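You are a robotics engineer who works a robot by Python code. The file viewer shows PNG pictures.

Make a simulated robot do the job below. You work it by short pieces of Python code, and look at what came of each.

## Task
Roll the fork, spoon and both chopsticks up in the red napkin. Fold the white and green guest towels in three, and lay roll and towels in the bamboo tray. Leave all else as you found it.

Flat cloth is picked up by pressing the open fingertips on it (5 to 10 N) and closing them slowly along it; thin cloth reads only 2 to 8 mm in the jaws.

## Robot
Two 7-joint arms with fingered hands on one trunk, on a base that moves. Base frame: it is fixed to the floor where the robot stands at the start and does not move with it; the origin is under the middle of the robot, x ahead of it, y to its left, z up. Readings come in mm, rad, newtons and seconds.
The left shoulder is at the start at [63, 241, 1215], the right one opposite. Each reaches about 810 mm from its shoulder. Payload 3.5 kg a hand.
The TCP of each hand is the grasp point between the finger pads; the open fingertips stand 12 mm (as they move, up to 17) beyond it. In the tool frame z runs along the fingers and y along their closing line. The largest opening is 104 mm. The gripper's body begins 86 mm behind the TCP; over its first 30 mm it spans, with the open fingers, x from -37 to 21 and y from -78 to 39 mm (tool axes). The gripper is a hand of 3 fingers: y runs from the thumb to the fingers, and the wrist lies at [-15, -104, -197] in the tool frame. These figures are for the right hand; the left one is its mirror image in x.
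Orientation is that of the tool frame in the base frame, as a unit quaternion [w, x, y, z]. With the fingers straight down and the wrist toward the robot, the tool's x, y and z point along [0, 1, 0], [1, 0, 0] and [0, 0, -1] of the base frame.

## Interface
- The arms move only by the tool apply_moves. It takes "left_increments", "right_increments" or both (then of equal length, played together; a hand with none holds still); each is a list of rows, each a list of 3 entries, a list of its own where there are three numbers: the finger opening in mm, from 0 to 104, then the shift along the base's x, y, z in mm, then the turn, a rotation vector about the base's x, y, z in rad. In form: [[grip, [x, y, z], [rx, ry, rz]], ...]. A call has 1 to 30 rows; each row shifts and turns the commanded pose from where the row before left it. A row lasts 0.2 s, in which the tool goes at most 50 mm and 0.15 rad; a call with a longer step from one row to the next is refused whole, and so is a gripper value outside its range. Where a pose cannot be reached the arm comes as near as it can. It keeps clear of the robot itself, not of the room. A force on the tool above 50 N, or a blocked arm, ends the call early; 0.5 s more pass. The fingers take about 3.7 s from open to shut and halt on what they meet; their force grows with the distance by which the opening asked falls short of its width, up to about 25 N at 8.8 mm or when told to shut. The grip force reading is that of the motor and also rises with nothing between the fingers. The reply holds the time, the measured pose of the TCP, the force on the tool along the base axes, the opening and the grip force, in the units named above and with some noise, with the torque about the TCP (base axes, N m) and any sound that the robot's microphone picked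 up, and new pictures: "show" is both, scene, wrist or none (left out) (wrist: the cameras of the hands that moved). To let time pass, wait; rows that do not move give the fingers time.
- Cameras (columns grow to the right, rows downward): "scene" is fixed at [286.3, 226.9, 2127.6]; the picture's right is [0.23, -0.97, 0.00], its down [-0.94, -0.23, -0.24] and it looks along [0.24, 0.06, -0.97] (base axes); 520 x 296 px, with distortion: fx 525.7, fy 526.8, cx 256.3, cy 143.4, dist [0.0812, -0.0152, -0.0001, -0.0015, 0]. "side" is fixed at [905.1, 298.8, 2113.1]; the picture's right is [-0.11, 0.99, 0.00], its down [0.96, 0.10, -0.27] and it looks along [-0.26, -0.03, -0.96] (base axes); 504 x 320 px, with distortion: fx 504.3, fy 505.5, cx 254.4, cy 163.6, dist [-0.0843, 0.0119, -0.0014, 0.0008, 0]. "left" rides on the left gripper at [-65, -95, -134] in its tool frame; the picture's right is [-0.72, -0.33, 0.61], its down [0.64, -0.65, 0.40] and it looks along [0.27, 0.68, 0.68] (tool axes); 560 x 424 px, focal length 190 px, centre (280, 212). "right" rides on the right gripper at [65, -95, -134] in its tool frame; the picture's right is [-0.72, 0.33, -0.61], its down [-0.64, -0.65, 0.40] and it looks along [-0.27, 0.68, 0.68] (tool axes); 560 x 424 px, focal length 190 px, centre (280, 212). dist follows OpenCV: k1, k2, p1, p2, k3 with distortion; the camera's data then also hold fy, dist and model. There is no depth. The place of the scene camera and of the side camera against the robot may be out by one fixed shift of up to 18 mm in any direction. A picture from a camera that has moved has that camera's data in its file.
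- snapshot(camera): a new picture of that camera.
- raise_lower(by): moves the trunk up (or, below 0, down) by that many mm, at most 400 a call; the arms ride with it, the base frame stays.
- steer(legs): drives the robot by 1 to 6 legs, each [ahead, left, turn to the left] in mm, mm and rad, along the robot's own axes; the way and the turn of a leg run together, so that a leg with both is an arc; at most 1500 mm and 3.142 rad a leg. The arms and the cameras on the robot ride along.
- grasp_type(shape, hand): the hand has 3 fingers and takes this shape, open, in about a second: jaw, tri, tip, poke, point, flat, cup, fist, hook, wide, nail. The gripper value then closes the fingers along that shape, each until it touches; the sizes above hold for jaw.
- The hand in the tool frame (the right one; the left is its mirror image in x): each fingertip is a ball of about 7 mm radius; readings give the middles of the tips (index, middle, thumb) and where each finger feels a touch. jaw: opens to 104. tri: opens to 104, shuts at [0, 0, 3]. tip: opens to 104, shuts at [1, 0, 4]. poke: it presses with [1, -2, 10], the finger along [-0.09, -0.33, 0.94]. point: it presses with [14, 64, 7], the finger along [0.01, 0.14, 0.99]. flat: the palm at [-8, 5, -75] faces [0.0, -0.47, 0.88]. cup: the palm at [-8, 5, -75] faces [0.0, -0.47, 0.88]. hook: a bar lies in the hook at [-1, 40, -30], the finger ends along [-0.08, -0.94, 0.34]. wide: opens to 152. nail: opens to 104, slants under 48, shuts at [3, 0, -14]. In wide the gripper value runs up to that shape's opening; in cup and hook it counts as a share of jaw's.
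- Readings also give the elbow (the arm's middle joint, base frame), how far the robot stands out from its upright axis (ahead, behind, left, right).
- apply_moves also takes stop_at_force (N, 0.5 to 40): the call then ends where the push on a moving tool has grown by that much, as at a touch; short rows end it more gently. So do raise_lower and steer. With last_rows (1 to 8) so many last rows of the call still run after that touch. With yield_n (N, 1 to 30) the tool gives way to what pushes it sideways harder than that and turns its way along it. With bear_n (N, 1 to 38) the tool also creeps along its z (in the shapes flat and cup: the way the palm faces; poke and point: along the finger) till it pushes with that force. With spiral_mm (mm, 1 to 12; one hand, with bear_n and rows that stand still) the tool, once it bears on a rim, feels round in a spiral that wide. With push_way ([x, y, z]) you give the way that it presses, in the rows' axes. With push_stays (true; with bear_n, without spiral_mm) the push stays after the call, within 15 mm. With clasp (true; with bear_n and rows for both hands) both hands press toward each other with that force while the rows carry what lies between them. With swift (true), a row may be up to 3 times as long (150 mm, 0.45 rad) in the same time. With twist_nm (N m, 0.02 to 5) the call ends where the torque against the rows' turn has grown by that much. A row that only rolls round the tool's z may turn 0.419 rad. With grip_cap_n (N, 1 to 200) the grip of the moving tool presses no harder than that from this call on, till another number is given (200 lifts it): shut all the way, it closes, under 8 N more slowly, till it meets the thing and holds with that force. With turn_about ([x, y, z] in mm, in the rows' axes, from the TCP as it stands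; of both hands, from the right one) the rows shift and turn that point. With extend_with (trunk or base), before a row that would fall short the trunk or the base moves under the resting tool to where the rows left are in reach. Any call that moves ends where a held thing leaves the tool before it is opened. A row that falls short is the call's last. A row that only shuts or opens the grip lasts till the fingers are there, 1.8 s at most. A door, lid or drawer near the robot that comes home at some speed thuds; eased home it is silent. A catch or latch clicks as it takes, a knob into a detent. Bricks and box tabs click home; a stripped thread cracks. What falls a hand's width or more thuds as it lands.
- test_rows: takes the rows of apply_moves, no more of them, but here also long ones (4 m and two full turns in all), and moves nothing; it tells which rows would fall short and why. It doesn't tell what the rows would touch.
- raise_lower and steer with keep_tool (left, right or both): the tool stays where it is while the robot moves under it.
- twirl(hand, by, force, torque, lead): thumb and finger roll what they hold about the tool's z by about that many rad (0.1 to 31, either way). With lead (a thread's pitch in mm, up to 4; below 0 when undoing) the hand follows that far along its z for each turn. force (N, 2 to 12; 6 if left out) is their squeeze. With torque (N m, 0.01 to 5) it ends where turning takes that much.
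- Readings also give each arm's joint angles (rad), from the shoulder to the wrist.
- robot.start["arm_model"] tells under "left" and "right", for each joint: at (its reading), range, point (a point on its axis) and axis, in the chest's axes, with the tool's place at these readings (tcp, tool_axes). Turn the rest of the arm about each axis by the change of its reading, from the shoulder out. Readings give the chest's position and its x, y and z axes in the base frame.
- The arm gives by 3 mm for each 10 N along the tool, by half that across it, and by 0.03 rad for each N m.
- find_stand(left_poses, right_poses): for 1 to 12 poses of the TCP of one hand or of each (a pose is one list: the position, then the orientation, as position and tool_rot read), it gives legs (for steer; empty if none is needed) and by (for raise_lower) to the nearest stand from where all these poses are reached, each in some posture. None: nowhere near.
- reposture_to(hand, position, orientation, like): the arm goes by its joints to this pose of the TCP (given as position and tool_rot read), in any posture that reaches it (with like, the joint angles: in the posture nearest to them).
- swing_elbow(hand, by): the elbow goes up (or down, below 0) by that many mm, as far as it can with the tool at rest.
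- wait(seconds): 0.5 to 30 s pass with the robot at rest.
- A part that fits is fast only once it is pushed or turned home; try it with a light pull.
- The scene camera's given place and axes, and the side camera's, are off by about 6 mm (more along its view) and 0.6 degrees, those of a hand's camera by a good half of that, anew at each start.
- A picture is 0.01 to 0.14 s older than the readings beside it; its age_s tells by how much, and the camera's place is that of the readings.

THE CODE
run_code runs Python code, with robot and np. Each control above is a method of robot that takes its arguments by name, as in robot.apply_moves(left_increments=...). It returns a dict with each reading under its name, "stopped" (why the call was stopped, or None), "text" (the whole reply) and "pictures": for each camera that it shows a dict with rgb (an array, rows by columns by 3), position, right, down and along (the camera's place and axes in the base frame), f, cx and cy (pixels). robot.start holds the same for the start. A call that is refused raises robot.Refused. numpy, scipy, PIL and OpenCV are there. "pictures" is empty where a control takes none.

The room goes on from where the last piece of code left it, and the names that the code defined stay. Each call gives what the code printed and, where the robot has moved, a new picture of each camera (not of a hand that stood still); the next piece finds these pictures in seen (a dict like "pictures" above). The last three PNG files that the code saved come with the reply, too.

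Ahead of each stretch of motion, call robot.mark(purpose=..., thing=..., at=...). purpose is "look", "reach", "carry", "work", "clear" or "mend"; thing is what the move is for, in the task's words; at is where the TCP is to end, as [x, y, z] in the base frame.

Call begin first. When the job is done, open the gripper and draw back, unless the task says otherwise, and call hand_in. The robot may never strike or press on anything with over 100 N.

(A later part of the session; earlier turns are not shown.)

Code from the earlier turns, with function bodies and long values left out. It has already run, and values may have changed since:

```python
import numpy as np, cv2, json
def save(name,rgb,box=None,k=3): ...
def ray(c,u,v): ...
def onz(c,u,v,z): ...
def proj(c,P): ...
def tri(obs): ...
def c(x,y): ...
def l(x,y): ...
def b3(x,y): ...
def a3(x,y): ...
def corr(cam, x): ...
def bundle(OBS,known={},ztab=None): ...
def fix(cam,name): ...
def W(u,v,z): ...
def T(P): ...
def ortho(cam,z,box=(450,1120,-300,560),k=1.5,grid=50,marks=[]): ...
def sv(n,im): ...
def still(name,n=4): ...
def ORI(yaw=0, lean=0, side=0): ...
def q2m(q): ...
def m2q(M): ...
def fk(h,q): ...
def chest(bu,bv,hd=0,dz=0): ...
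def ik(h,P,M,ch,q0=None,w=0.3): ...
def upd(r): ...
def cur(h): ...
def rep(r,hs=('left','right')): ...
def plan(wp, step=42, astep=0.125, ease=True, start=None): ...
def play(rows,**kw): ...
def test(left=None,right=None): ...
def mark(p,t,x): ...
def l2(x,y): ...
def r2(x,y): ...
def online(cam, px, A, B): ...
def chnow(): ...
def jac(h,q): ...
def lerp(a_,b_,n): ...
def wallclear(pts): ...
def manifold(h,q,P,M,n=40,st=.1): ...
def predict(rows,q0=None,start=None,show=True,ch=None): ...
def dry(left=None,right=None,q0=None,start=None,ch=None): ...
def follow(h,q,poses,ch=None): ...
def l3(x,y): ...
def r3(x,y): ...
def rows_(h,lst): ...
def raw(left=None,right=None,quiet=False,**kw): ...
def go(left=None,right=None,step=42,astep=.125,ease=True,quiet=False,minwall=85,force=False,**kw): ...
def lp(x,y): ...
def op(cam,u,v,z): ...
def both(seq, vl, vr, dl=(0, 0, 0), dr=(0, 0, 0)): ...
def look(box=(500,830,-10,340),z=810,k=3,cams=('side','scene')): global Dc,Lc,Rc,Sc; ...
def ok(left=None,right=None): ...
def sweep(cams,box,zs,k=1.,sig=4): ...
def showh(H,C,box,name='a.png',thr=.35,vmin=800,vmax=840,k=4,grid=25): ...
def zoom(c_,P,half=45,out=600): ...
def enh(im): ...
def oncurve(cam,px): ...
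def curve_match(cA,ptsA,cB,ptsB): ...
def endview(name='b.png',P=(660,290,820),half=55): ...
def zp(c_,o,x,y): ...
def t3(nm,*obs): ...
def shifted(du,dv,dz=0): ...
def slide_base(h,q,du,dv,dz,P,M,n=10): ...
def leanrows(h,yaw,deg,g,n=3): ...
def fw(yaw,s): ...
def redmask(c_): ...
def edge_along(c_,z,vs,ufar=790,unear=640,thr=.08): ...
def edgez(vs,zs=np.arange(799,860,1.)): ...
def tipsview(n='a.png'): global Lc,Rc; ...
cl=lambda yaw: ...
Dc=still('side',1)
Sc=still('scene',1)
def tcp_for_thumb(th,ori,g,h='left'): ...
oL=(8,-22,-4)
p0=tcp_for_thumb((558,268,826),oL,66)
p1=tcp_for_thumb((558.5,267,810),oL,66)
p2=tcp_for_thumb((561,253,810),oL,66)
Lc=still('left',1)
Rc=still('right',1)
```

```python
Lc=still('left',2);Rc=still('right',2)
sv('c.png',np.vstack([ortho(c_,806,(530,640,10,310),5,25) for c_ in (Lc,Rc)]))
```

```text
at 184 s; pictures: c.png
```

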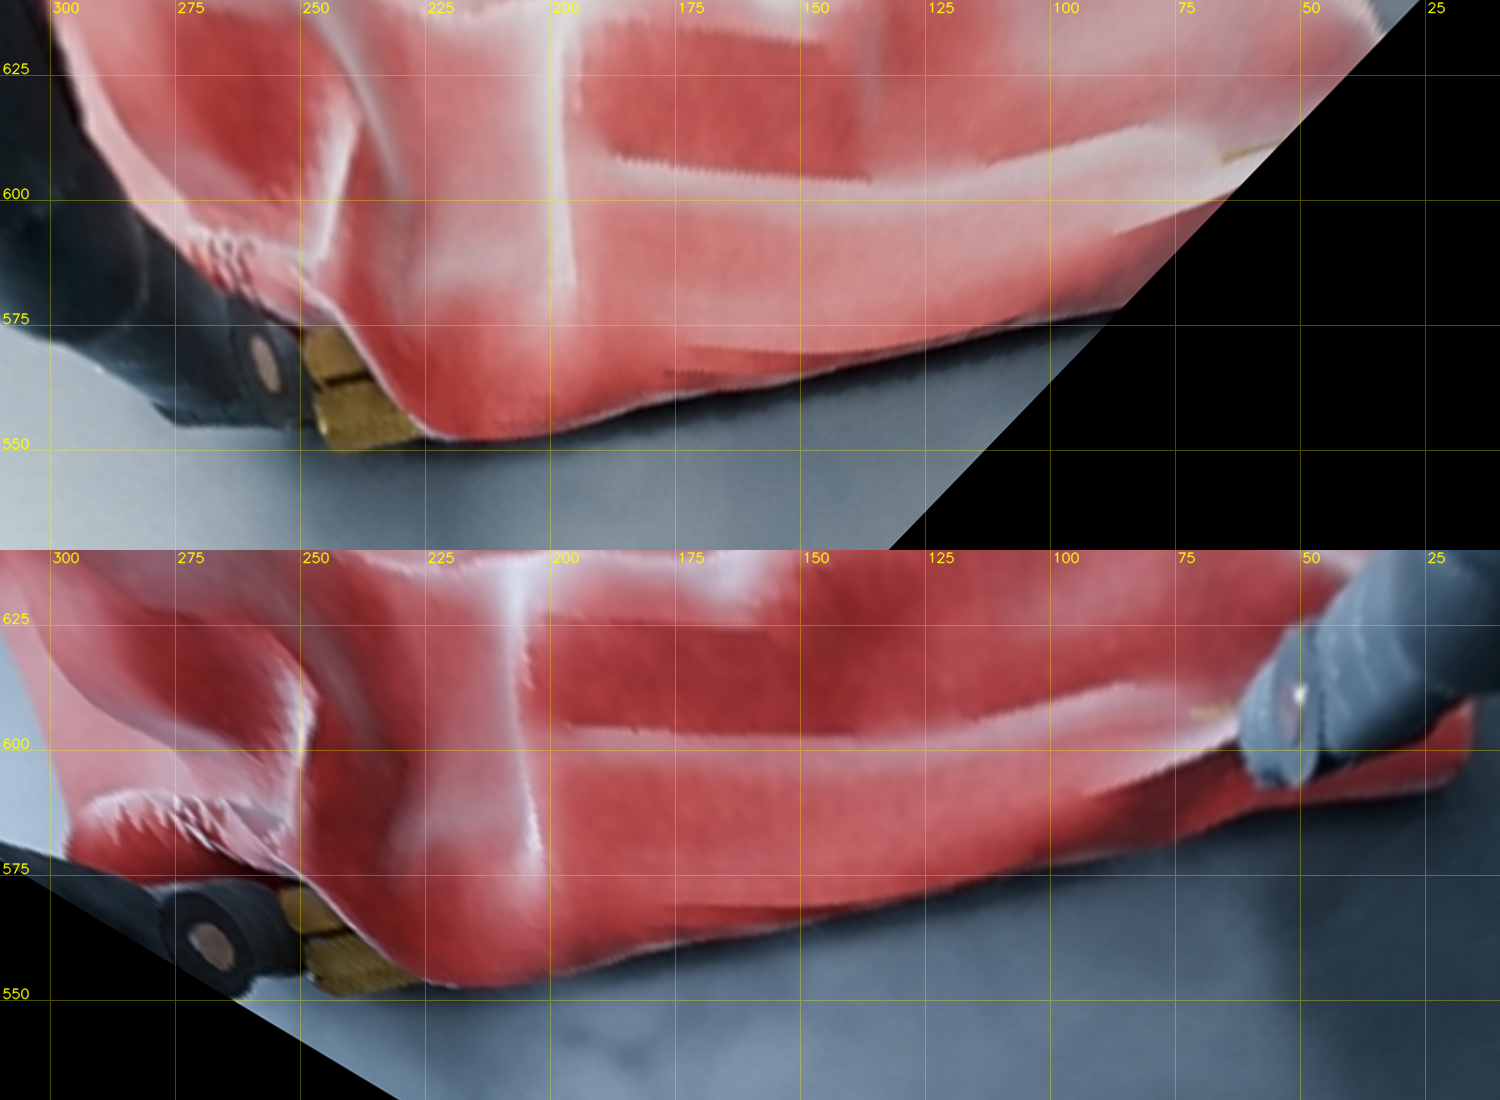

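```python
mark('mend','red napkin',(600,335,850))
r=go(left=[((592,272,832),(6,-22,-4),66),((592,300,850),(-10,-20,-4),40),((600,340,850),(-35,-18,-2),30)],step=18,astep=.12)
Lc=still('left',3);Rc=still('right',3);Dc=still('side',3);Sc=still('scene',3)
sv('a.png',np.hstack([enh(zoom(Rc,(580,255,812),60,950)[0]),enh(zoom(Lc,(580,255,812),60,950)[0])]))
sv('b.png',np.hstack([enh(ortho(c_,812,(530,700,170,340),5,25)) for c_ in (Dc,Sc)]))
print(T(Lc['position']))
```

```text
pred left wall 520 err 0.3 minelbz 1027 minwrz 973 lim j3 0.38 elb [ 421.  682. 1150.] q [ 0.75  1.01 -1.75  2.1  -0.55 -0.65  1.59]
t 185.7 stopped None
  left [599.  339.9 850.3] ypr [-35.3 -17.7  -1.8] F [ 0.3 -0.9  1. ] gap 28.9 gf 0.0 elb [ 413.  682. 1145.] tips [[-6.9, 22.8, 3.9], [11.1, 21.9, 3.7], [0.8, -22.6, 2.9]]
  | left joints allow a turn about the tool's z of: [5.061, -2.269]
  | stops so far: 1
[458.11 370.72 953.48]
at 186 s; pictures: scene, left, side, a.png, b.png
```

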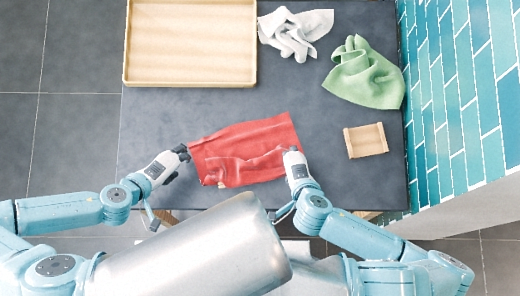

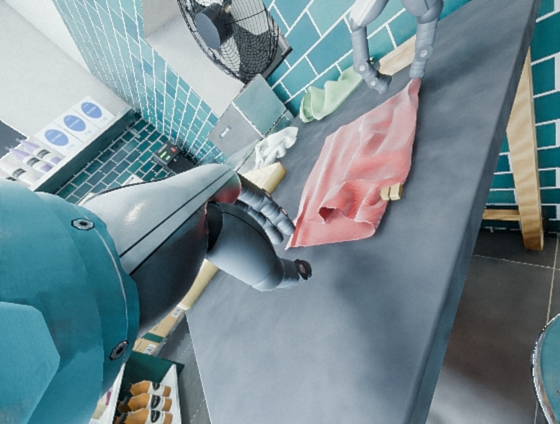

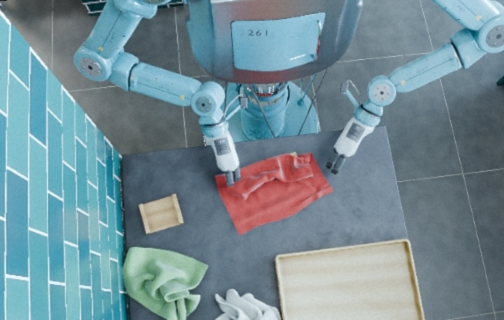

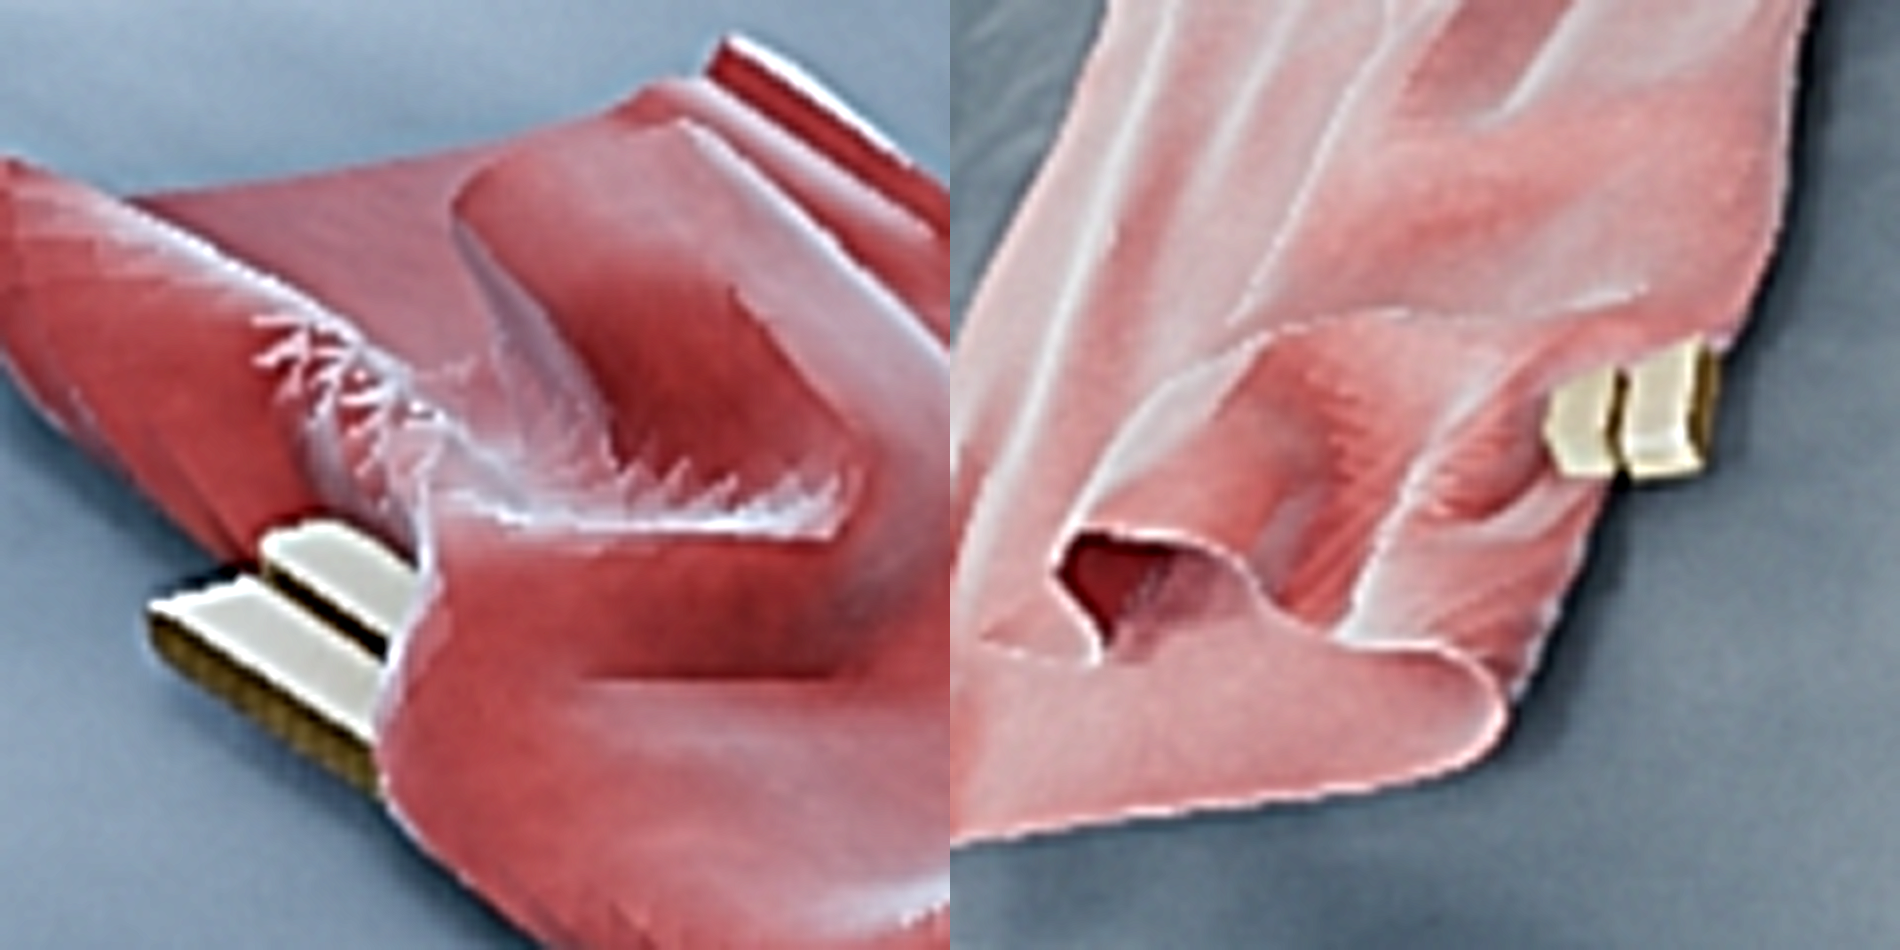

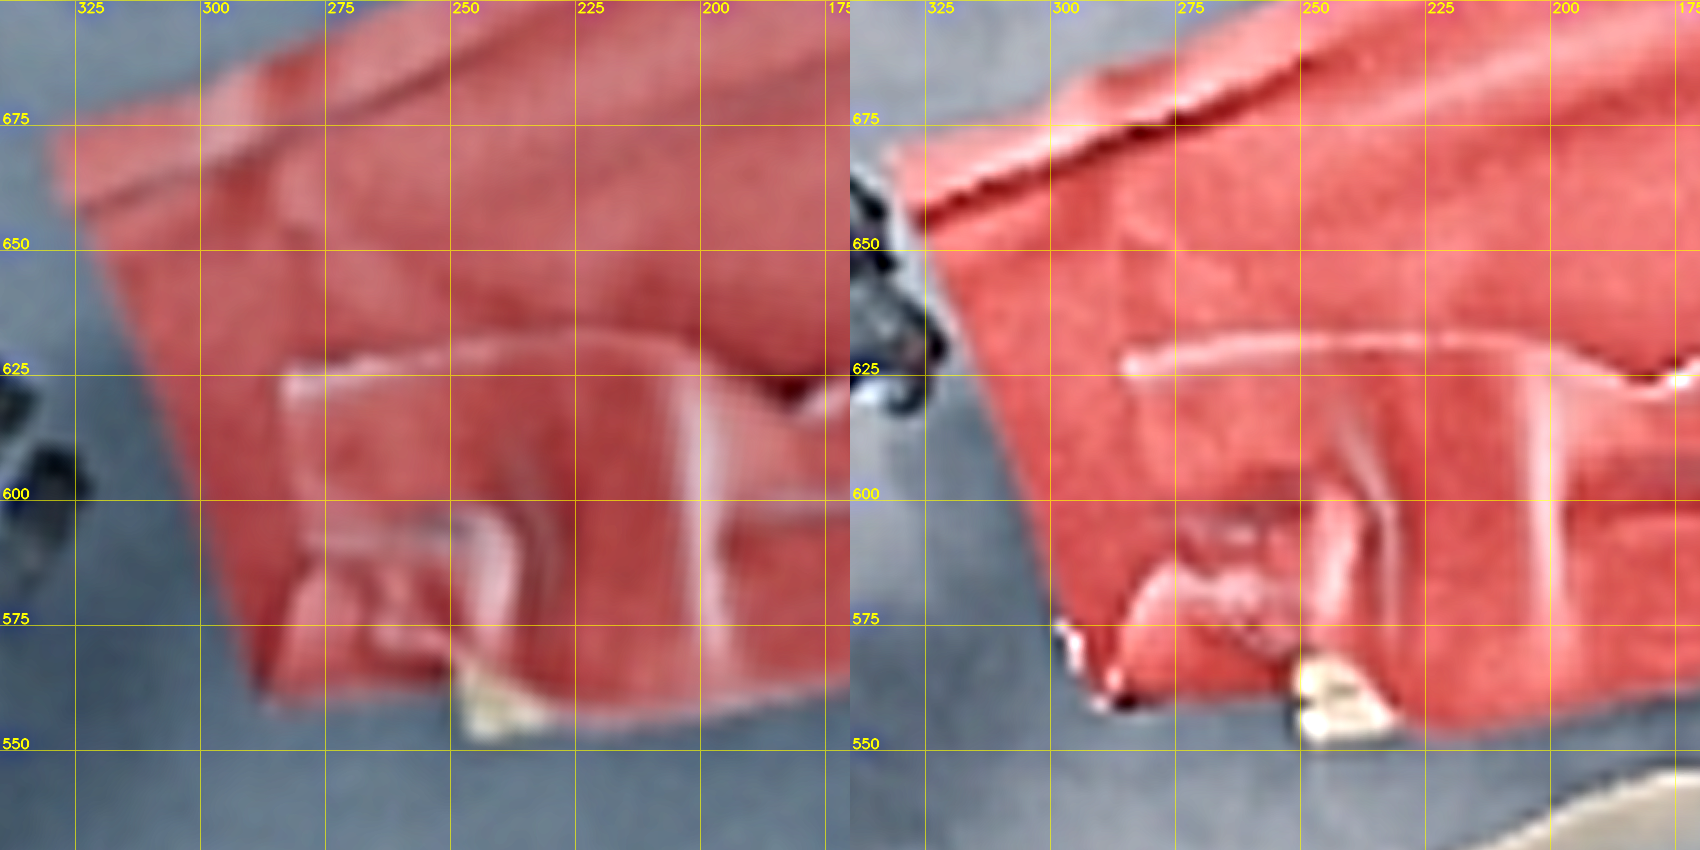

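```python
oL=(-68,-25,0)
p0=tcp_for_thumb((557,274,824),oL,66);p1=tcp_for_thumb((559,259,811.3),oL,66);p2=tcp_for_thumb((562.5,240,811.3),oL,66)
print(p0,p1,p2)
mark('mend','chopstick',tuple(p2))
print(ok(left=[(tuple(p0),oL,66),(tuple(p1),oL,66),(tuple(p2),oL,66)]))
r=go(left=[((580,290,856),(-55,-22,0),66),(tuple(p0),oL,66),(tuple(p1),oL,66)],step=16,astep=.12)
r=go(left=[(tuple(p2),oL,66)],step=4,stop_at_force=5)
Lc=still('left',2);Rc=still('right',2)
sv('a.png',np.hstack([enh(zoom(Rc,(570,235,812),60,950)[0]),enh(zoom(Lc,(570,235,812),60,950)[0])]))
sv('c.png',np.vstack([ortho(c_,806,(530,640,0,310),5,25) for c_ in (Lc,Rc)]))
```

```text
[570.44 240.72 844.05] [572.44 225.72 831.35] [575.94 206.72 831.35]
(True, 'every row is in reach\nleft fingertips at the last pose, as now bent (base frame): [[521.0, 313.0, 837.0], [535.0, 322.0, 837.0], [502.0, 350.0, 819.0]]')
  pred left wall 634 err 0.3 minelbz 1108 minwrz 966 lim j3 0.41 elb [ 455.  629. 1108.] q [ 0.74  0.76 -1.71  1.86 -0.65 -0.17  1.38]
t 188.6 stopped None
  left [572.9 225.3 831.1] ypr [-68.  -25.2   0.2] F [1.2 1.1 2.3] gap 66.9 gf 0.0 elb [ 454.  628. 1107.] tips [[-5.7, 39.4, 4.2], [11.2, 40.7, 3.6], [0.1, -41.0, 2.7]]
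  | left joints allow a turn about the tool's z of: [4.538, -2.793]
  | stops so far: 1
  pred left wall 615 err 0.0 minelbz 1105 minwrz 965 lim j3 0.66 elb [ 468.  614. 1105.] q [ 0.78  0.7  -1.75  1.83 -0.62 -0.21  1.39]
t 190.1 stopped None
  left [576.  207.  831.3] ypr [-67.7 -24.9  -0.4] F [1.4 1.5 1.6] gap 67.1 gf 0.0 elb [ 469.  614. 1105.] tips [[-5.7, 39.4, 4.2], [11.2, 40.7, 3.6], [0.1, -41.0, 2.7]]
  | left joints allow a turn about the tool's z of: [4.712, -2.618]
  | stops so far: 1
at 190 s; pictures: scene, left, side, a.png, c.png
```

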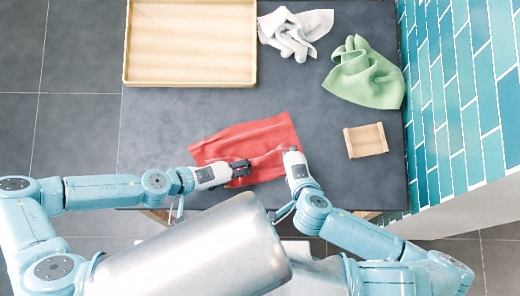

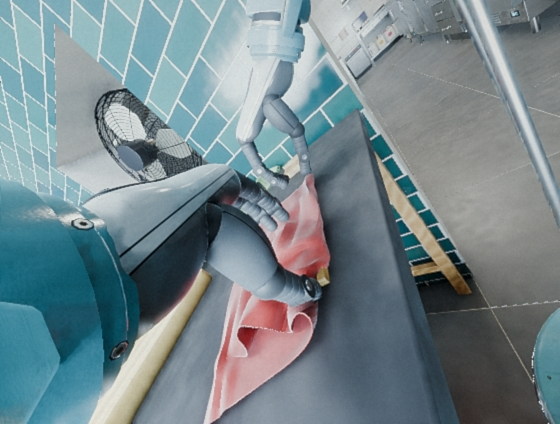

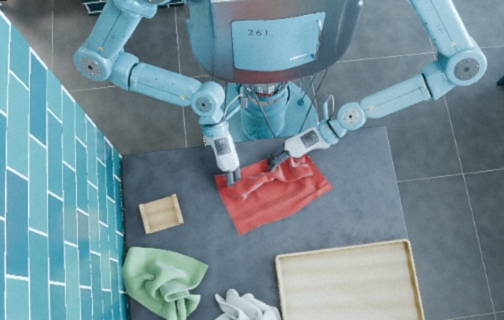

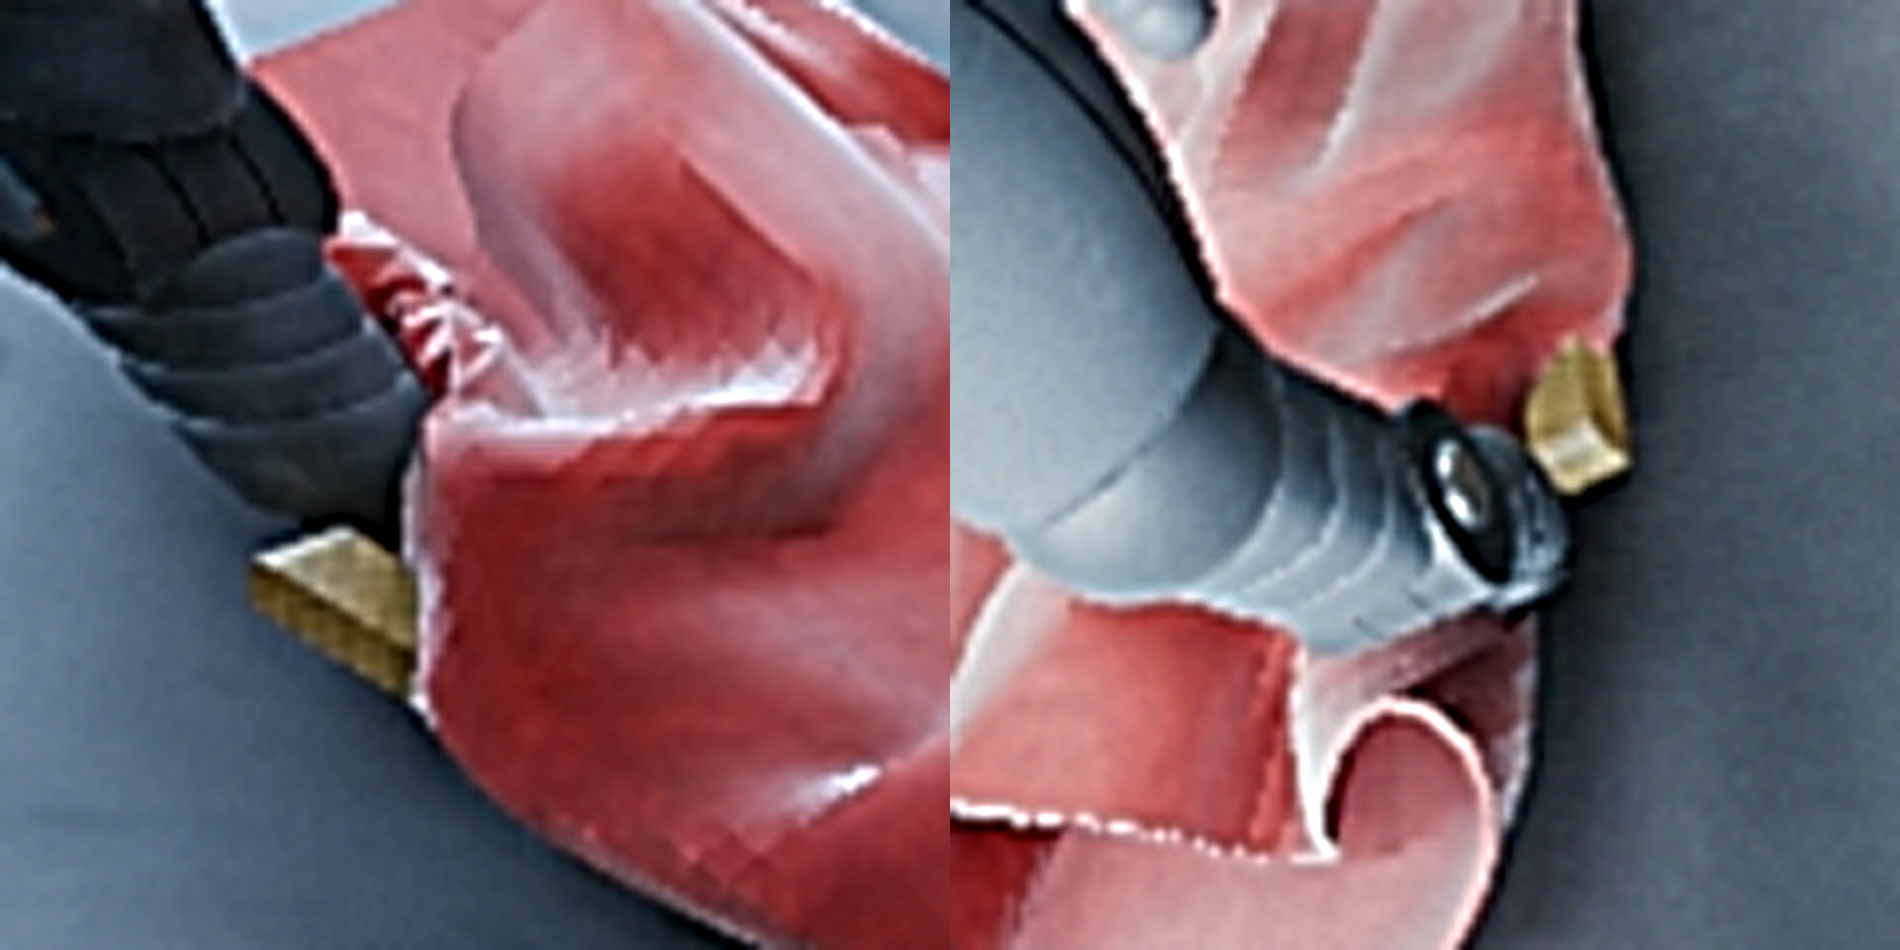

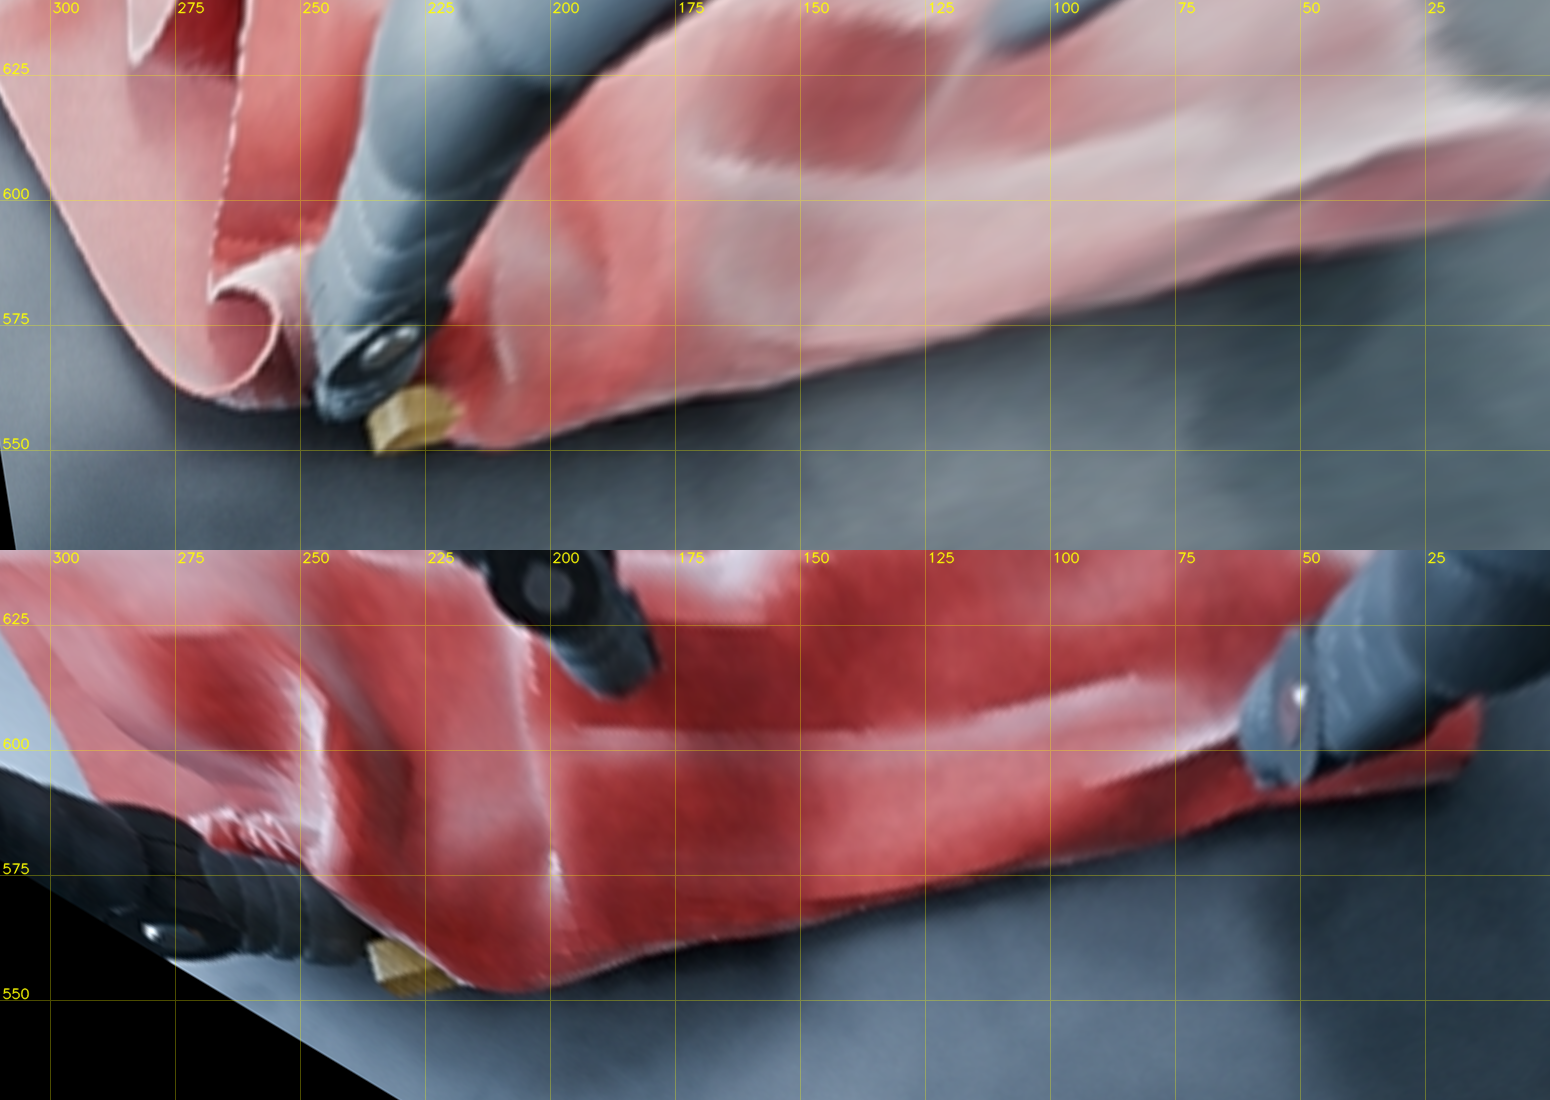

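```python
p1=tcp_for_thumb((556.5,243.5,811.3),oL,66);p2=tcp_for_thumb((559.5,224,811.3),oL,66)
mark('mend','chopstick',tuple(p2))
r=go(left=[(tuple(tcp_for_thumb((559.5,243.5,811.3),oL,66)),oL,66),(tuple(p1),oL,66),(tuple(p2),oL,66)],step=4,stop_at_force=5)
Lc=still('left',2);Rc=still('right',2)
sv('a.png',np.hstack([enh(zoom(Rc,(570,225,812),60,950)[0]),enh(zoom(Lc,(570,225,812),60,950)[0])]))
sv('c.png',np.vstack([ortho(c_,806,(530,640,0,310),5,25) for c_ in (Lc,Rc)]))
```

```text
pred left wall 600 err 0.0 minelbz 1101 minwrz 966 lim j3 0.66 elb [ 475.  602. 1101.] q [ 0.8   0.65 -1.78  1.83 -0.59 -0.25  1.37]
t 192.5 stopped None
  left [572.7 191.  831.5] ypr [-68.5 -25.    0.2] F [1.3 1.5 1.8] gap 67.1 gf 0.1 elb [ 474.  603. 1101.] tips [[-5.7, 39.4, 4.2], [11.2, 40.7, 3.6], [0.1, -41.0, 2.7]]
  | left joints allow a turn about the tool's z of: [4.712, -2.443]
  | stops so far: 1
at 193 s; pictures: scene, left, side, a.png, c.png
```

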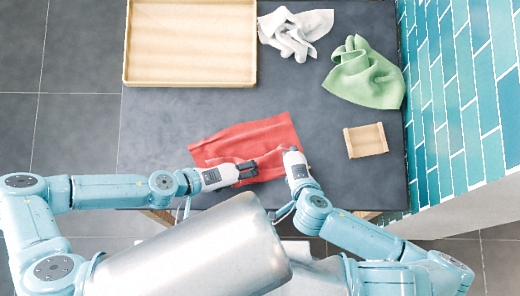

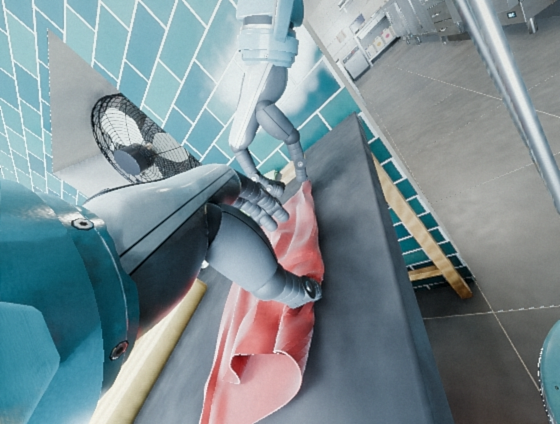

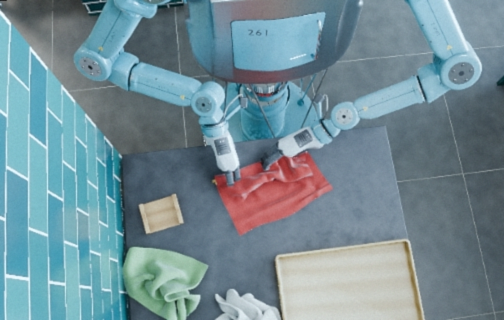

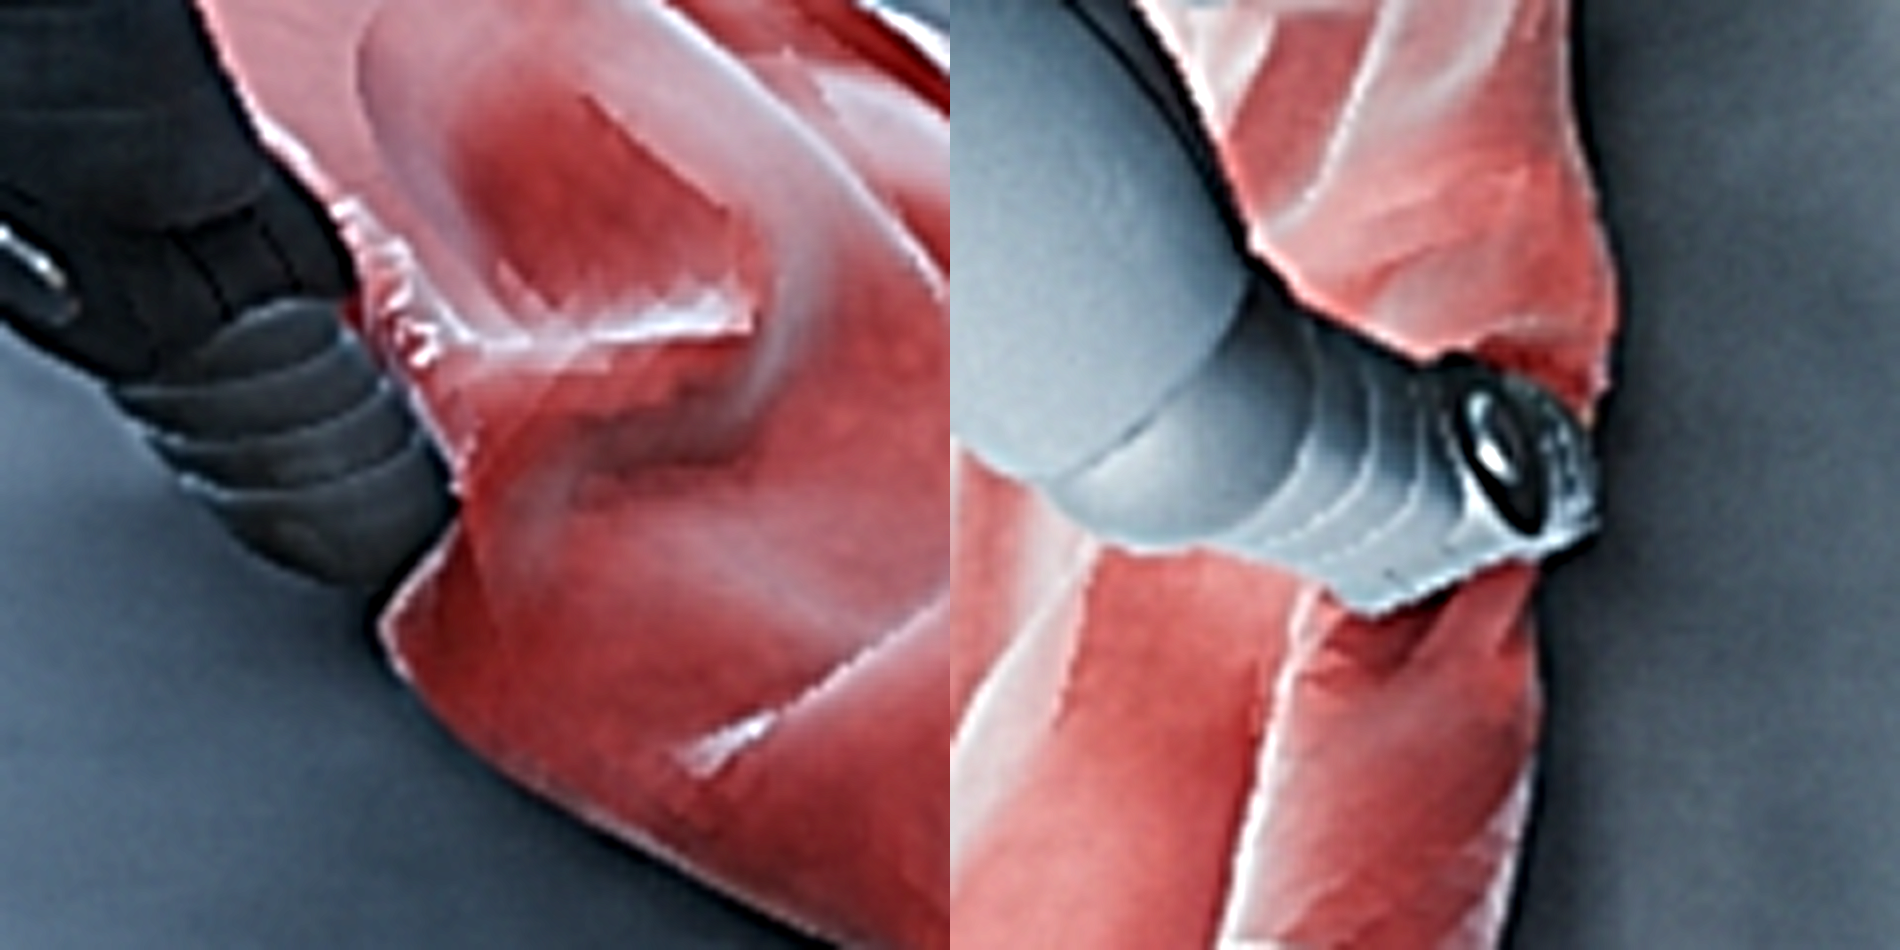

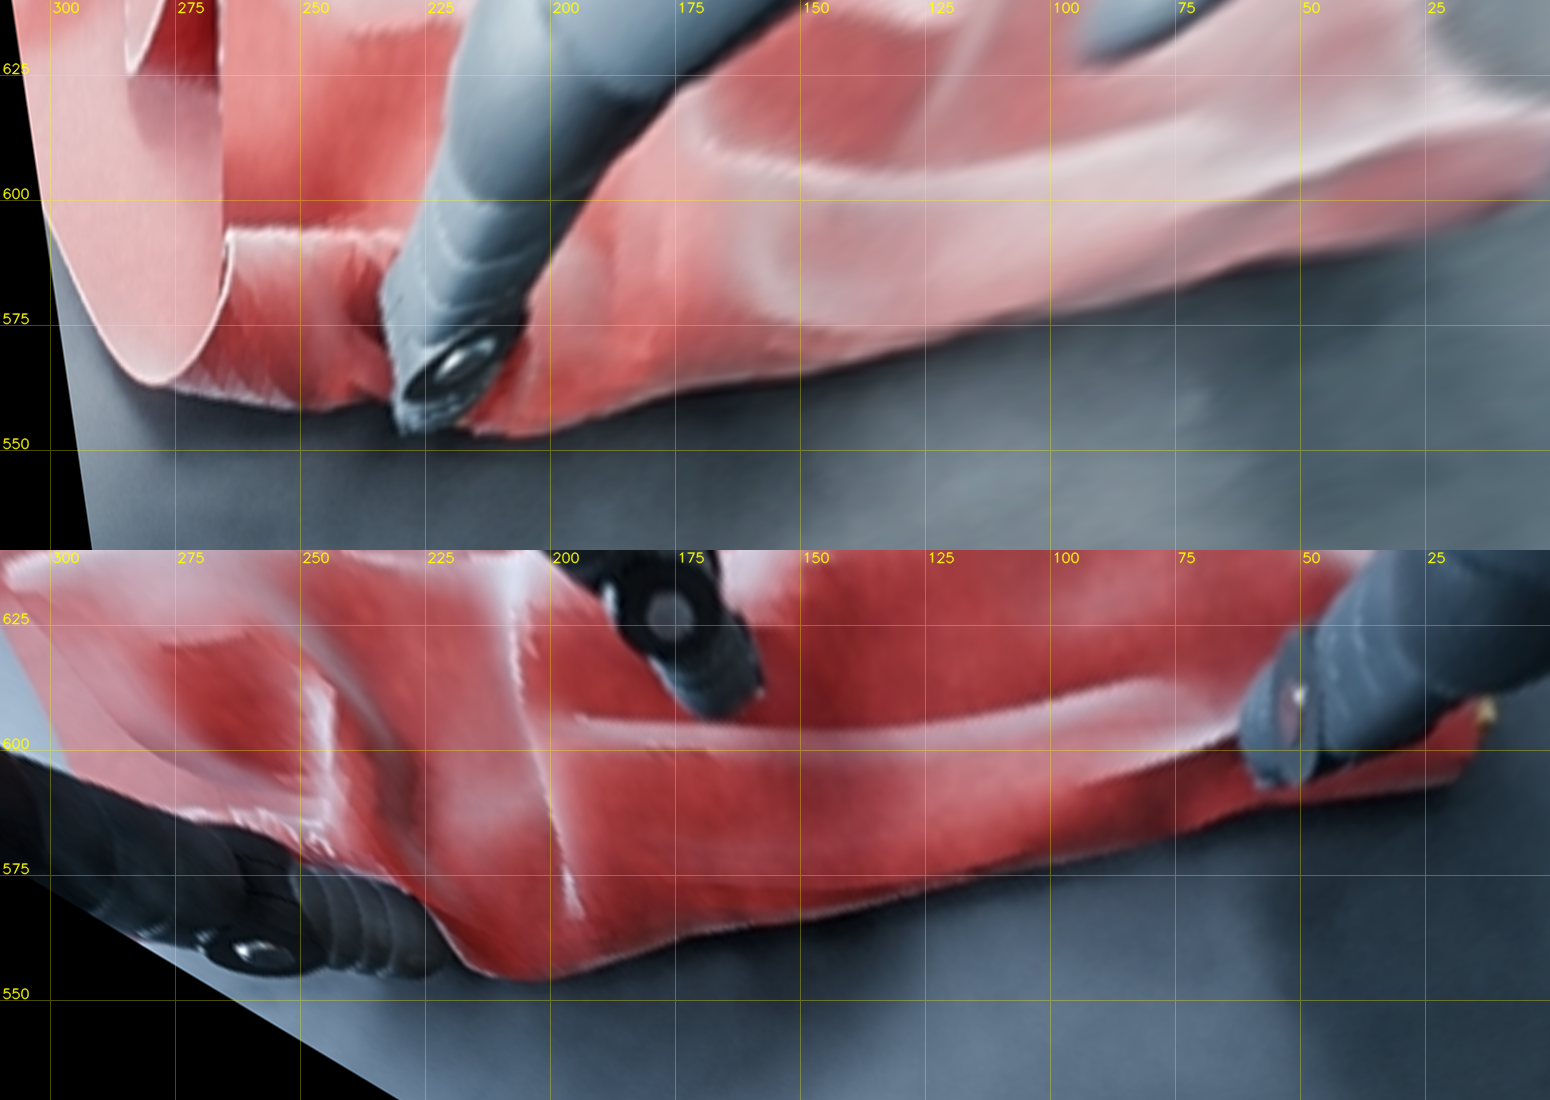

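```python
mark('clear','red napkin',(600,335,852))
r=go(left=[(tuple(tcp_for_thumb((551,232,813),oL,66)),oL,66),(tuple(tcp_for_thumb((548,250,832),oL,66)),oL,66),((595,335,855),(-42,-20,0),66)],step=20,astep=.12)
Lc=still('left',2);Rc=still('right',2);Dc=still('side',3);Sc=still('scene',3)
sv('a.png',np.hstack([enh(ortho(c_,812,(520,790,-20,350),2.6,50)) for c_ in (Dc,Sc)]))
sv('b.png',np.hstack([enh(zoom(Rc,(590,200,812),110,950)[0]),enh(zoom(Lc,(590,230,812),80,950)[0])]))
```

```text
pred left wall 607 err 0.2 minelbz 1102 minwrz 968 lim j3 0.42 elb [ 409.  686. 1148.] q [ 0.68  1.03 -1.66  2.1  -0.6  -0.53  1.5 ]
t 195.2 stopped None
  left [595.2 335.  855.4] ypr [-41.6 -20.   -0.2] F [ 0.5 -0.5  0.5] gap 67.1 gf 0.1 elb [ 413.  686. 1150.] tips [[-5.7, 39.4, 4.2], [11.2, 40.7, 3.6], [0.1, -41.0, 2.7]]
  | left joints allow a turn about the tool's z of: [4.887, -2.443]
  | stops so far: 1
at 195 s; pictures: scene, left, side, a.png, b.png
```

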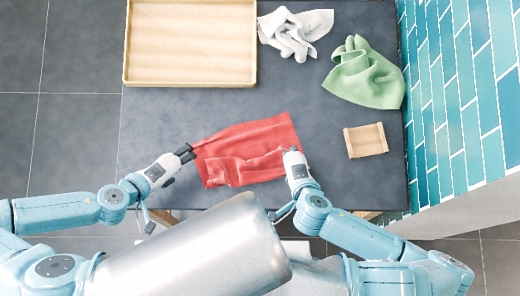

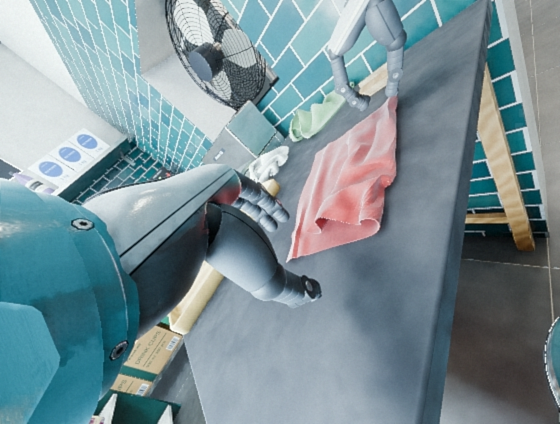

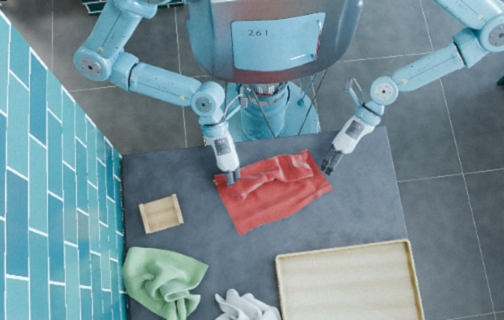

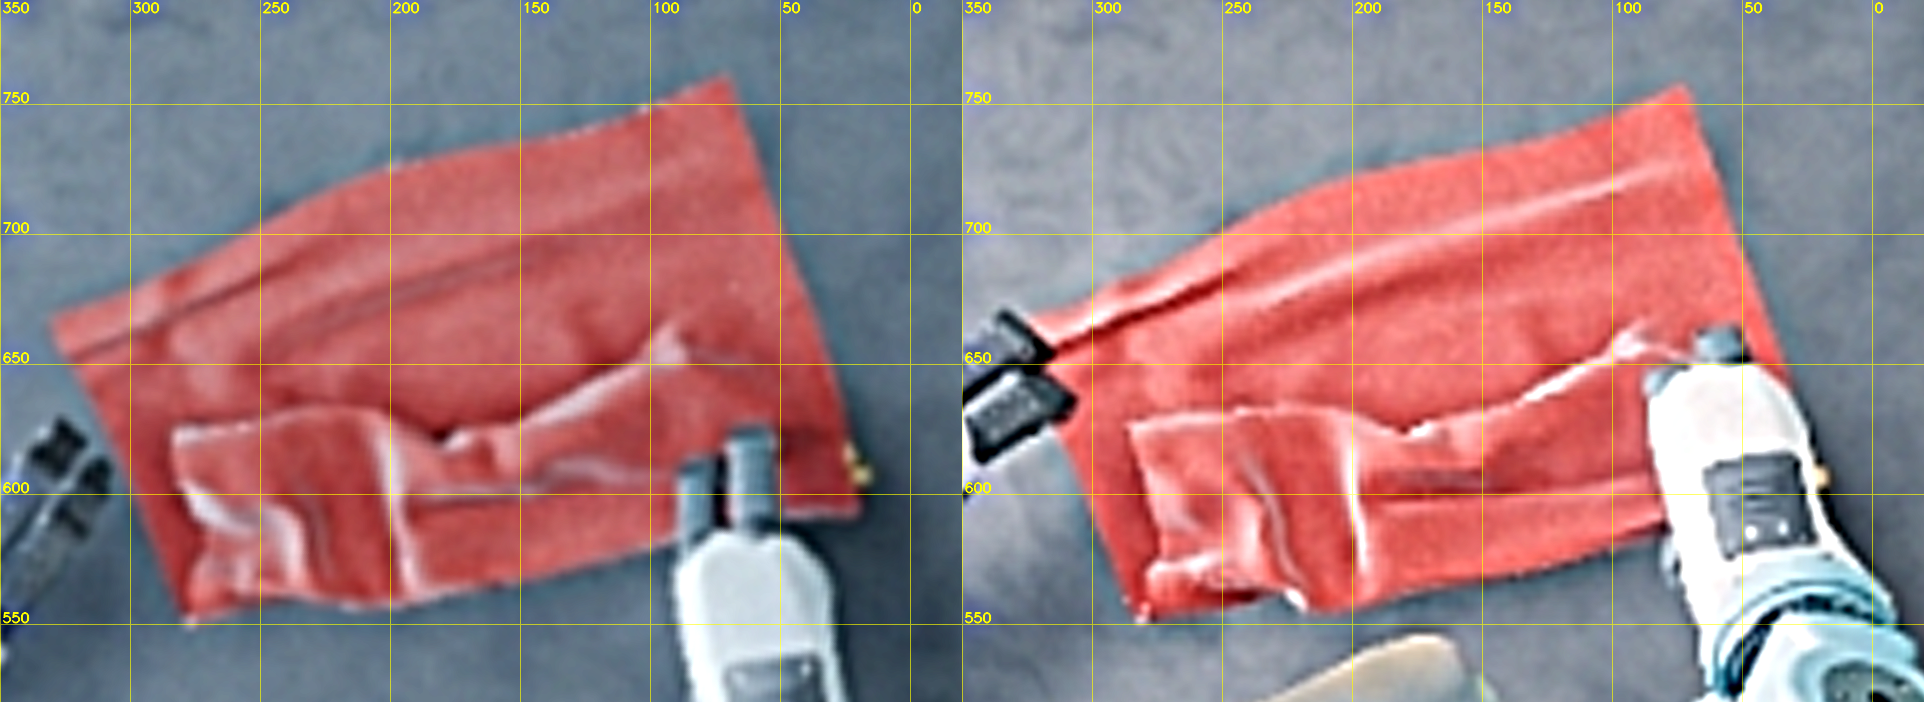

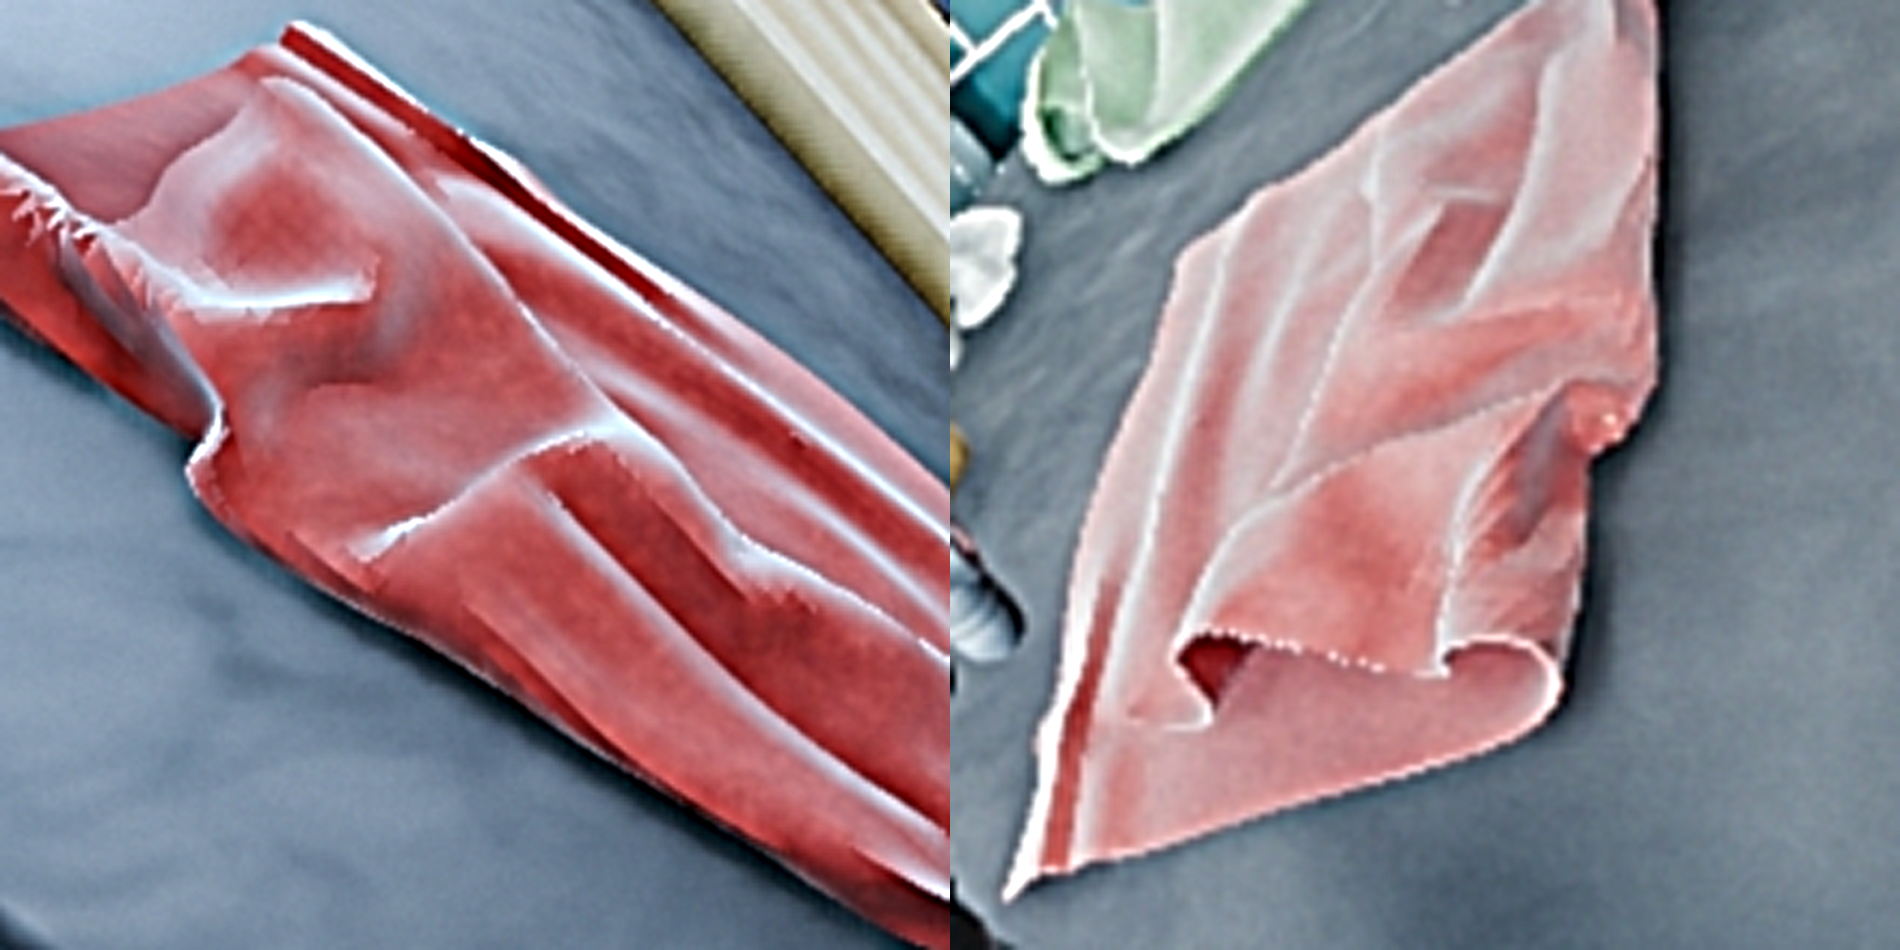

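```python
mark('reach','red napkin',(603.5,131,814.6))
r=go(right=[((600,105,850),(9,-5,0),76),((603.5,131,842),(10,-1,0),76),((603.5,131,814.8),(10,0,0),76)],step=18,astep=.1)
Lc=still('left',1);Rc=still('right',1)
sv('a.png',np.hstack([enh(zoom(Rc,(603,131,812),70,900)[0]),enh(zoom(Lc,(603,150,812),60,900)[0])]))
```

```text
pred right wall 146 err 0.2 minelbz 1020 minwrz 1012 lim j3 0.35 elb [ 370. -148. 1020.] q [ 0.24  0.45 -1.07  1.96 -0.17 -1.27  1.  ]
t 197.1 stopped None
  right [603.5 131.1 814.5] ypr [10.  -0.2 -0. ] F [-0.1  0.2  0.6] gap 76.8 gf 0.1 elb [ 370. -148. 1020.] tips [[5.7, 44.9, 3.9], [-11.2, 44.9, 3.8], [0.0, -45.6, 2.8]]
  | right joints allow a turn about the tool's z of: [1.047, -4.363]
  | stops so far: 1
at 197 s; pictures: scene, right, side, a.png
```

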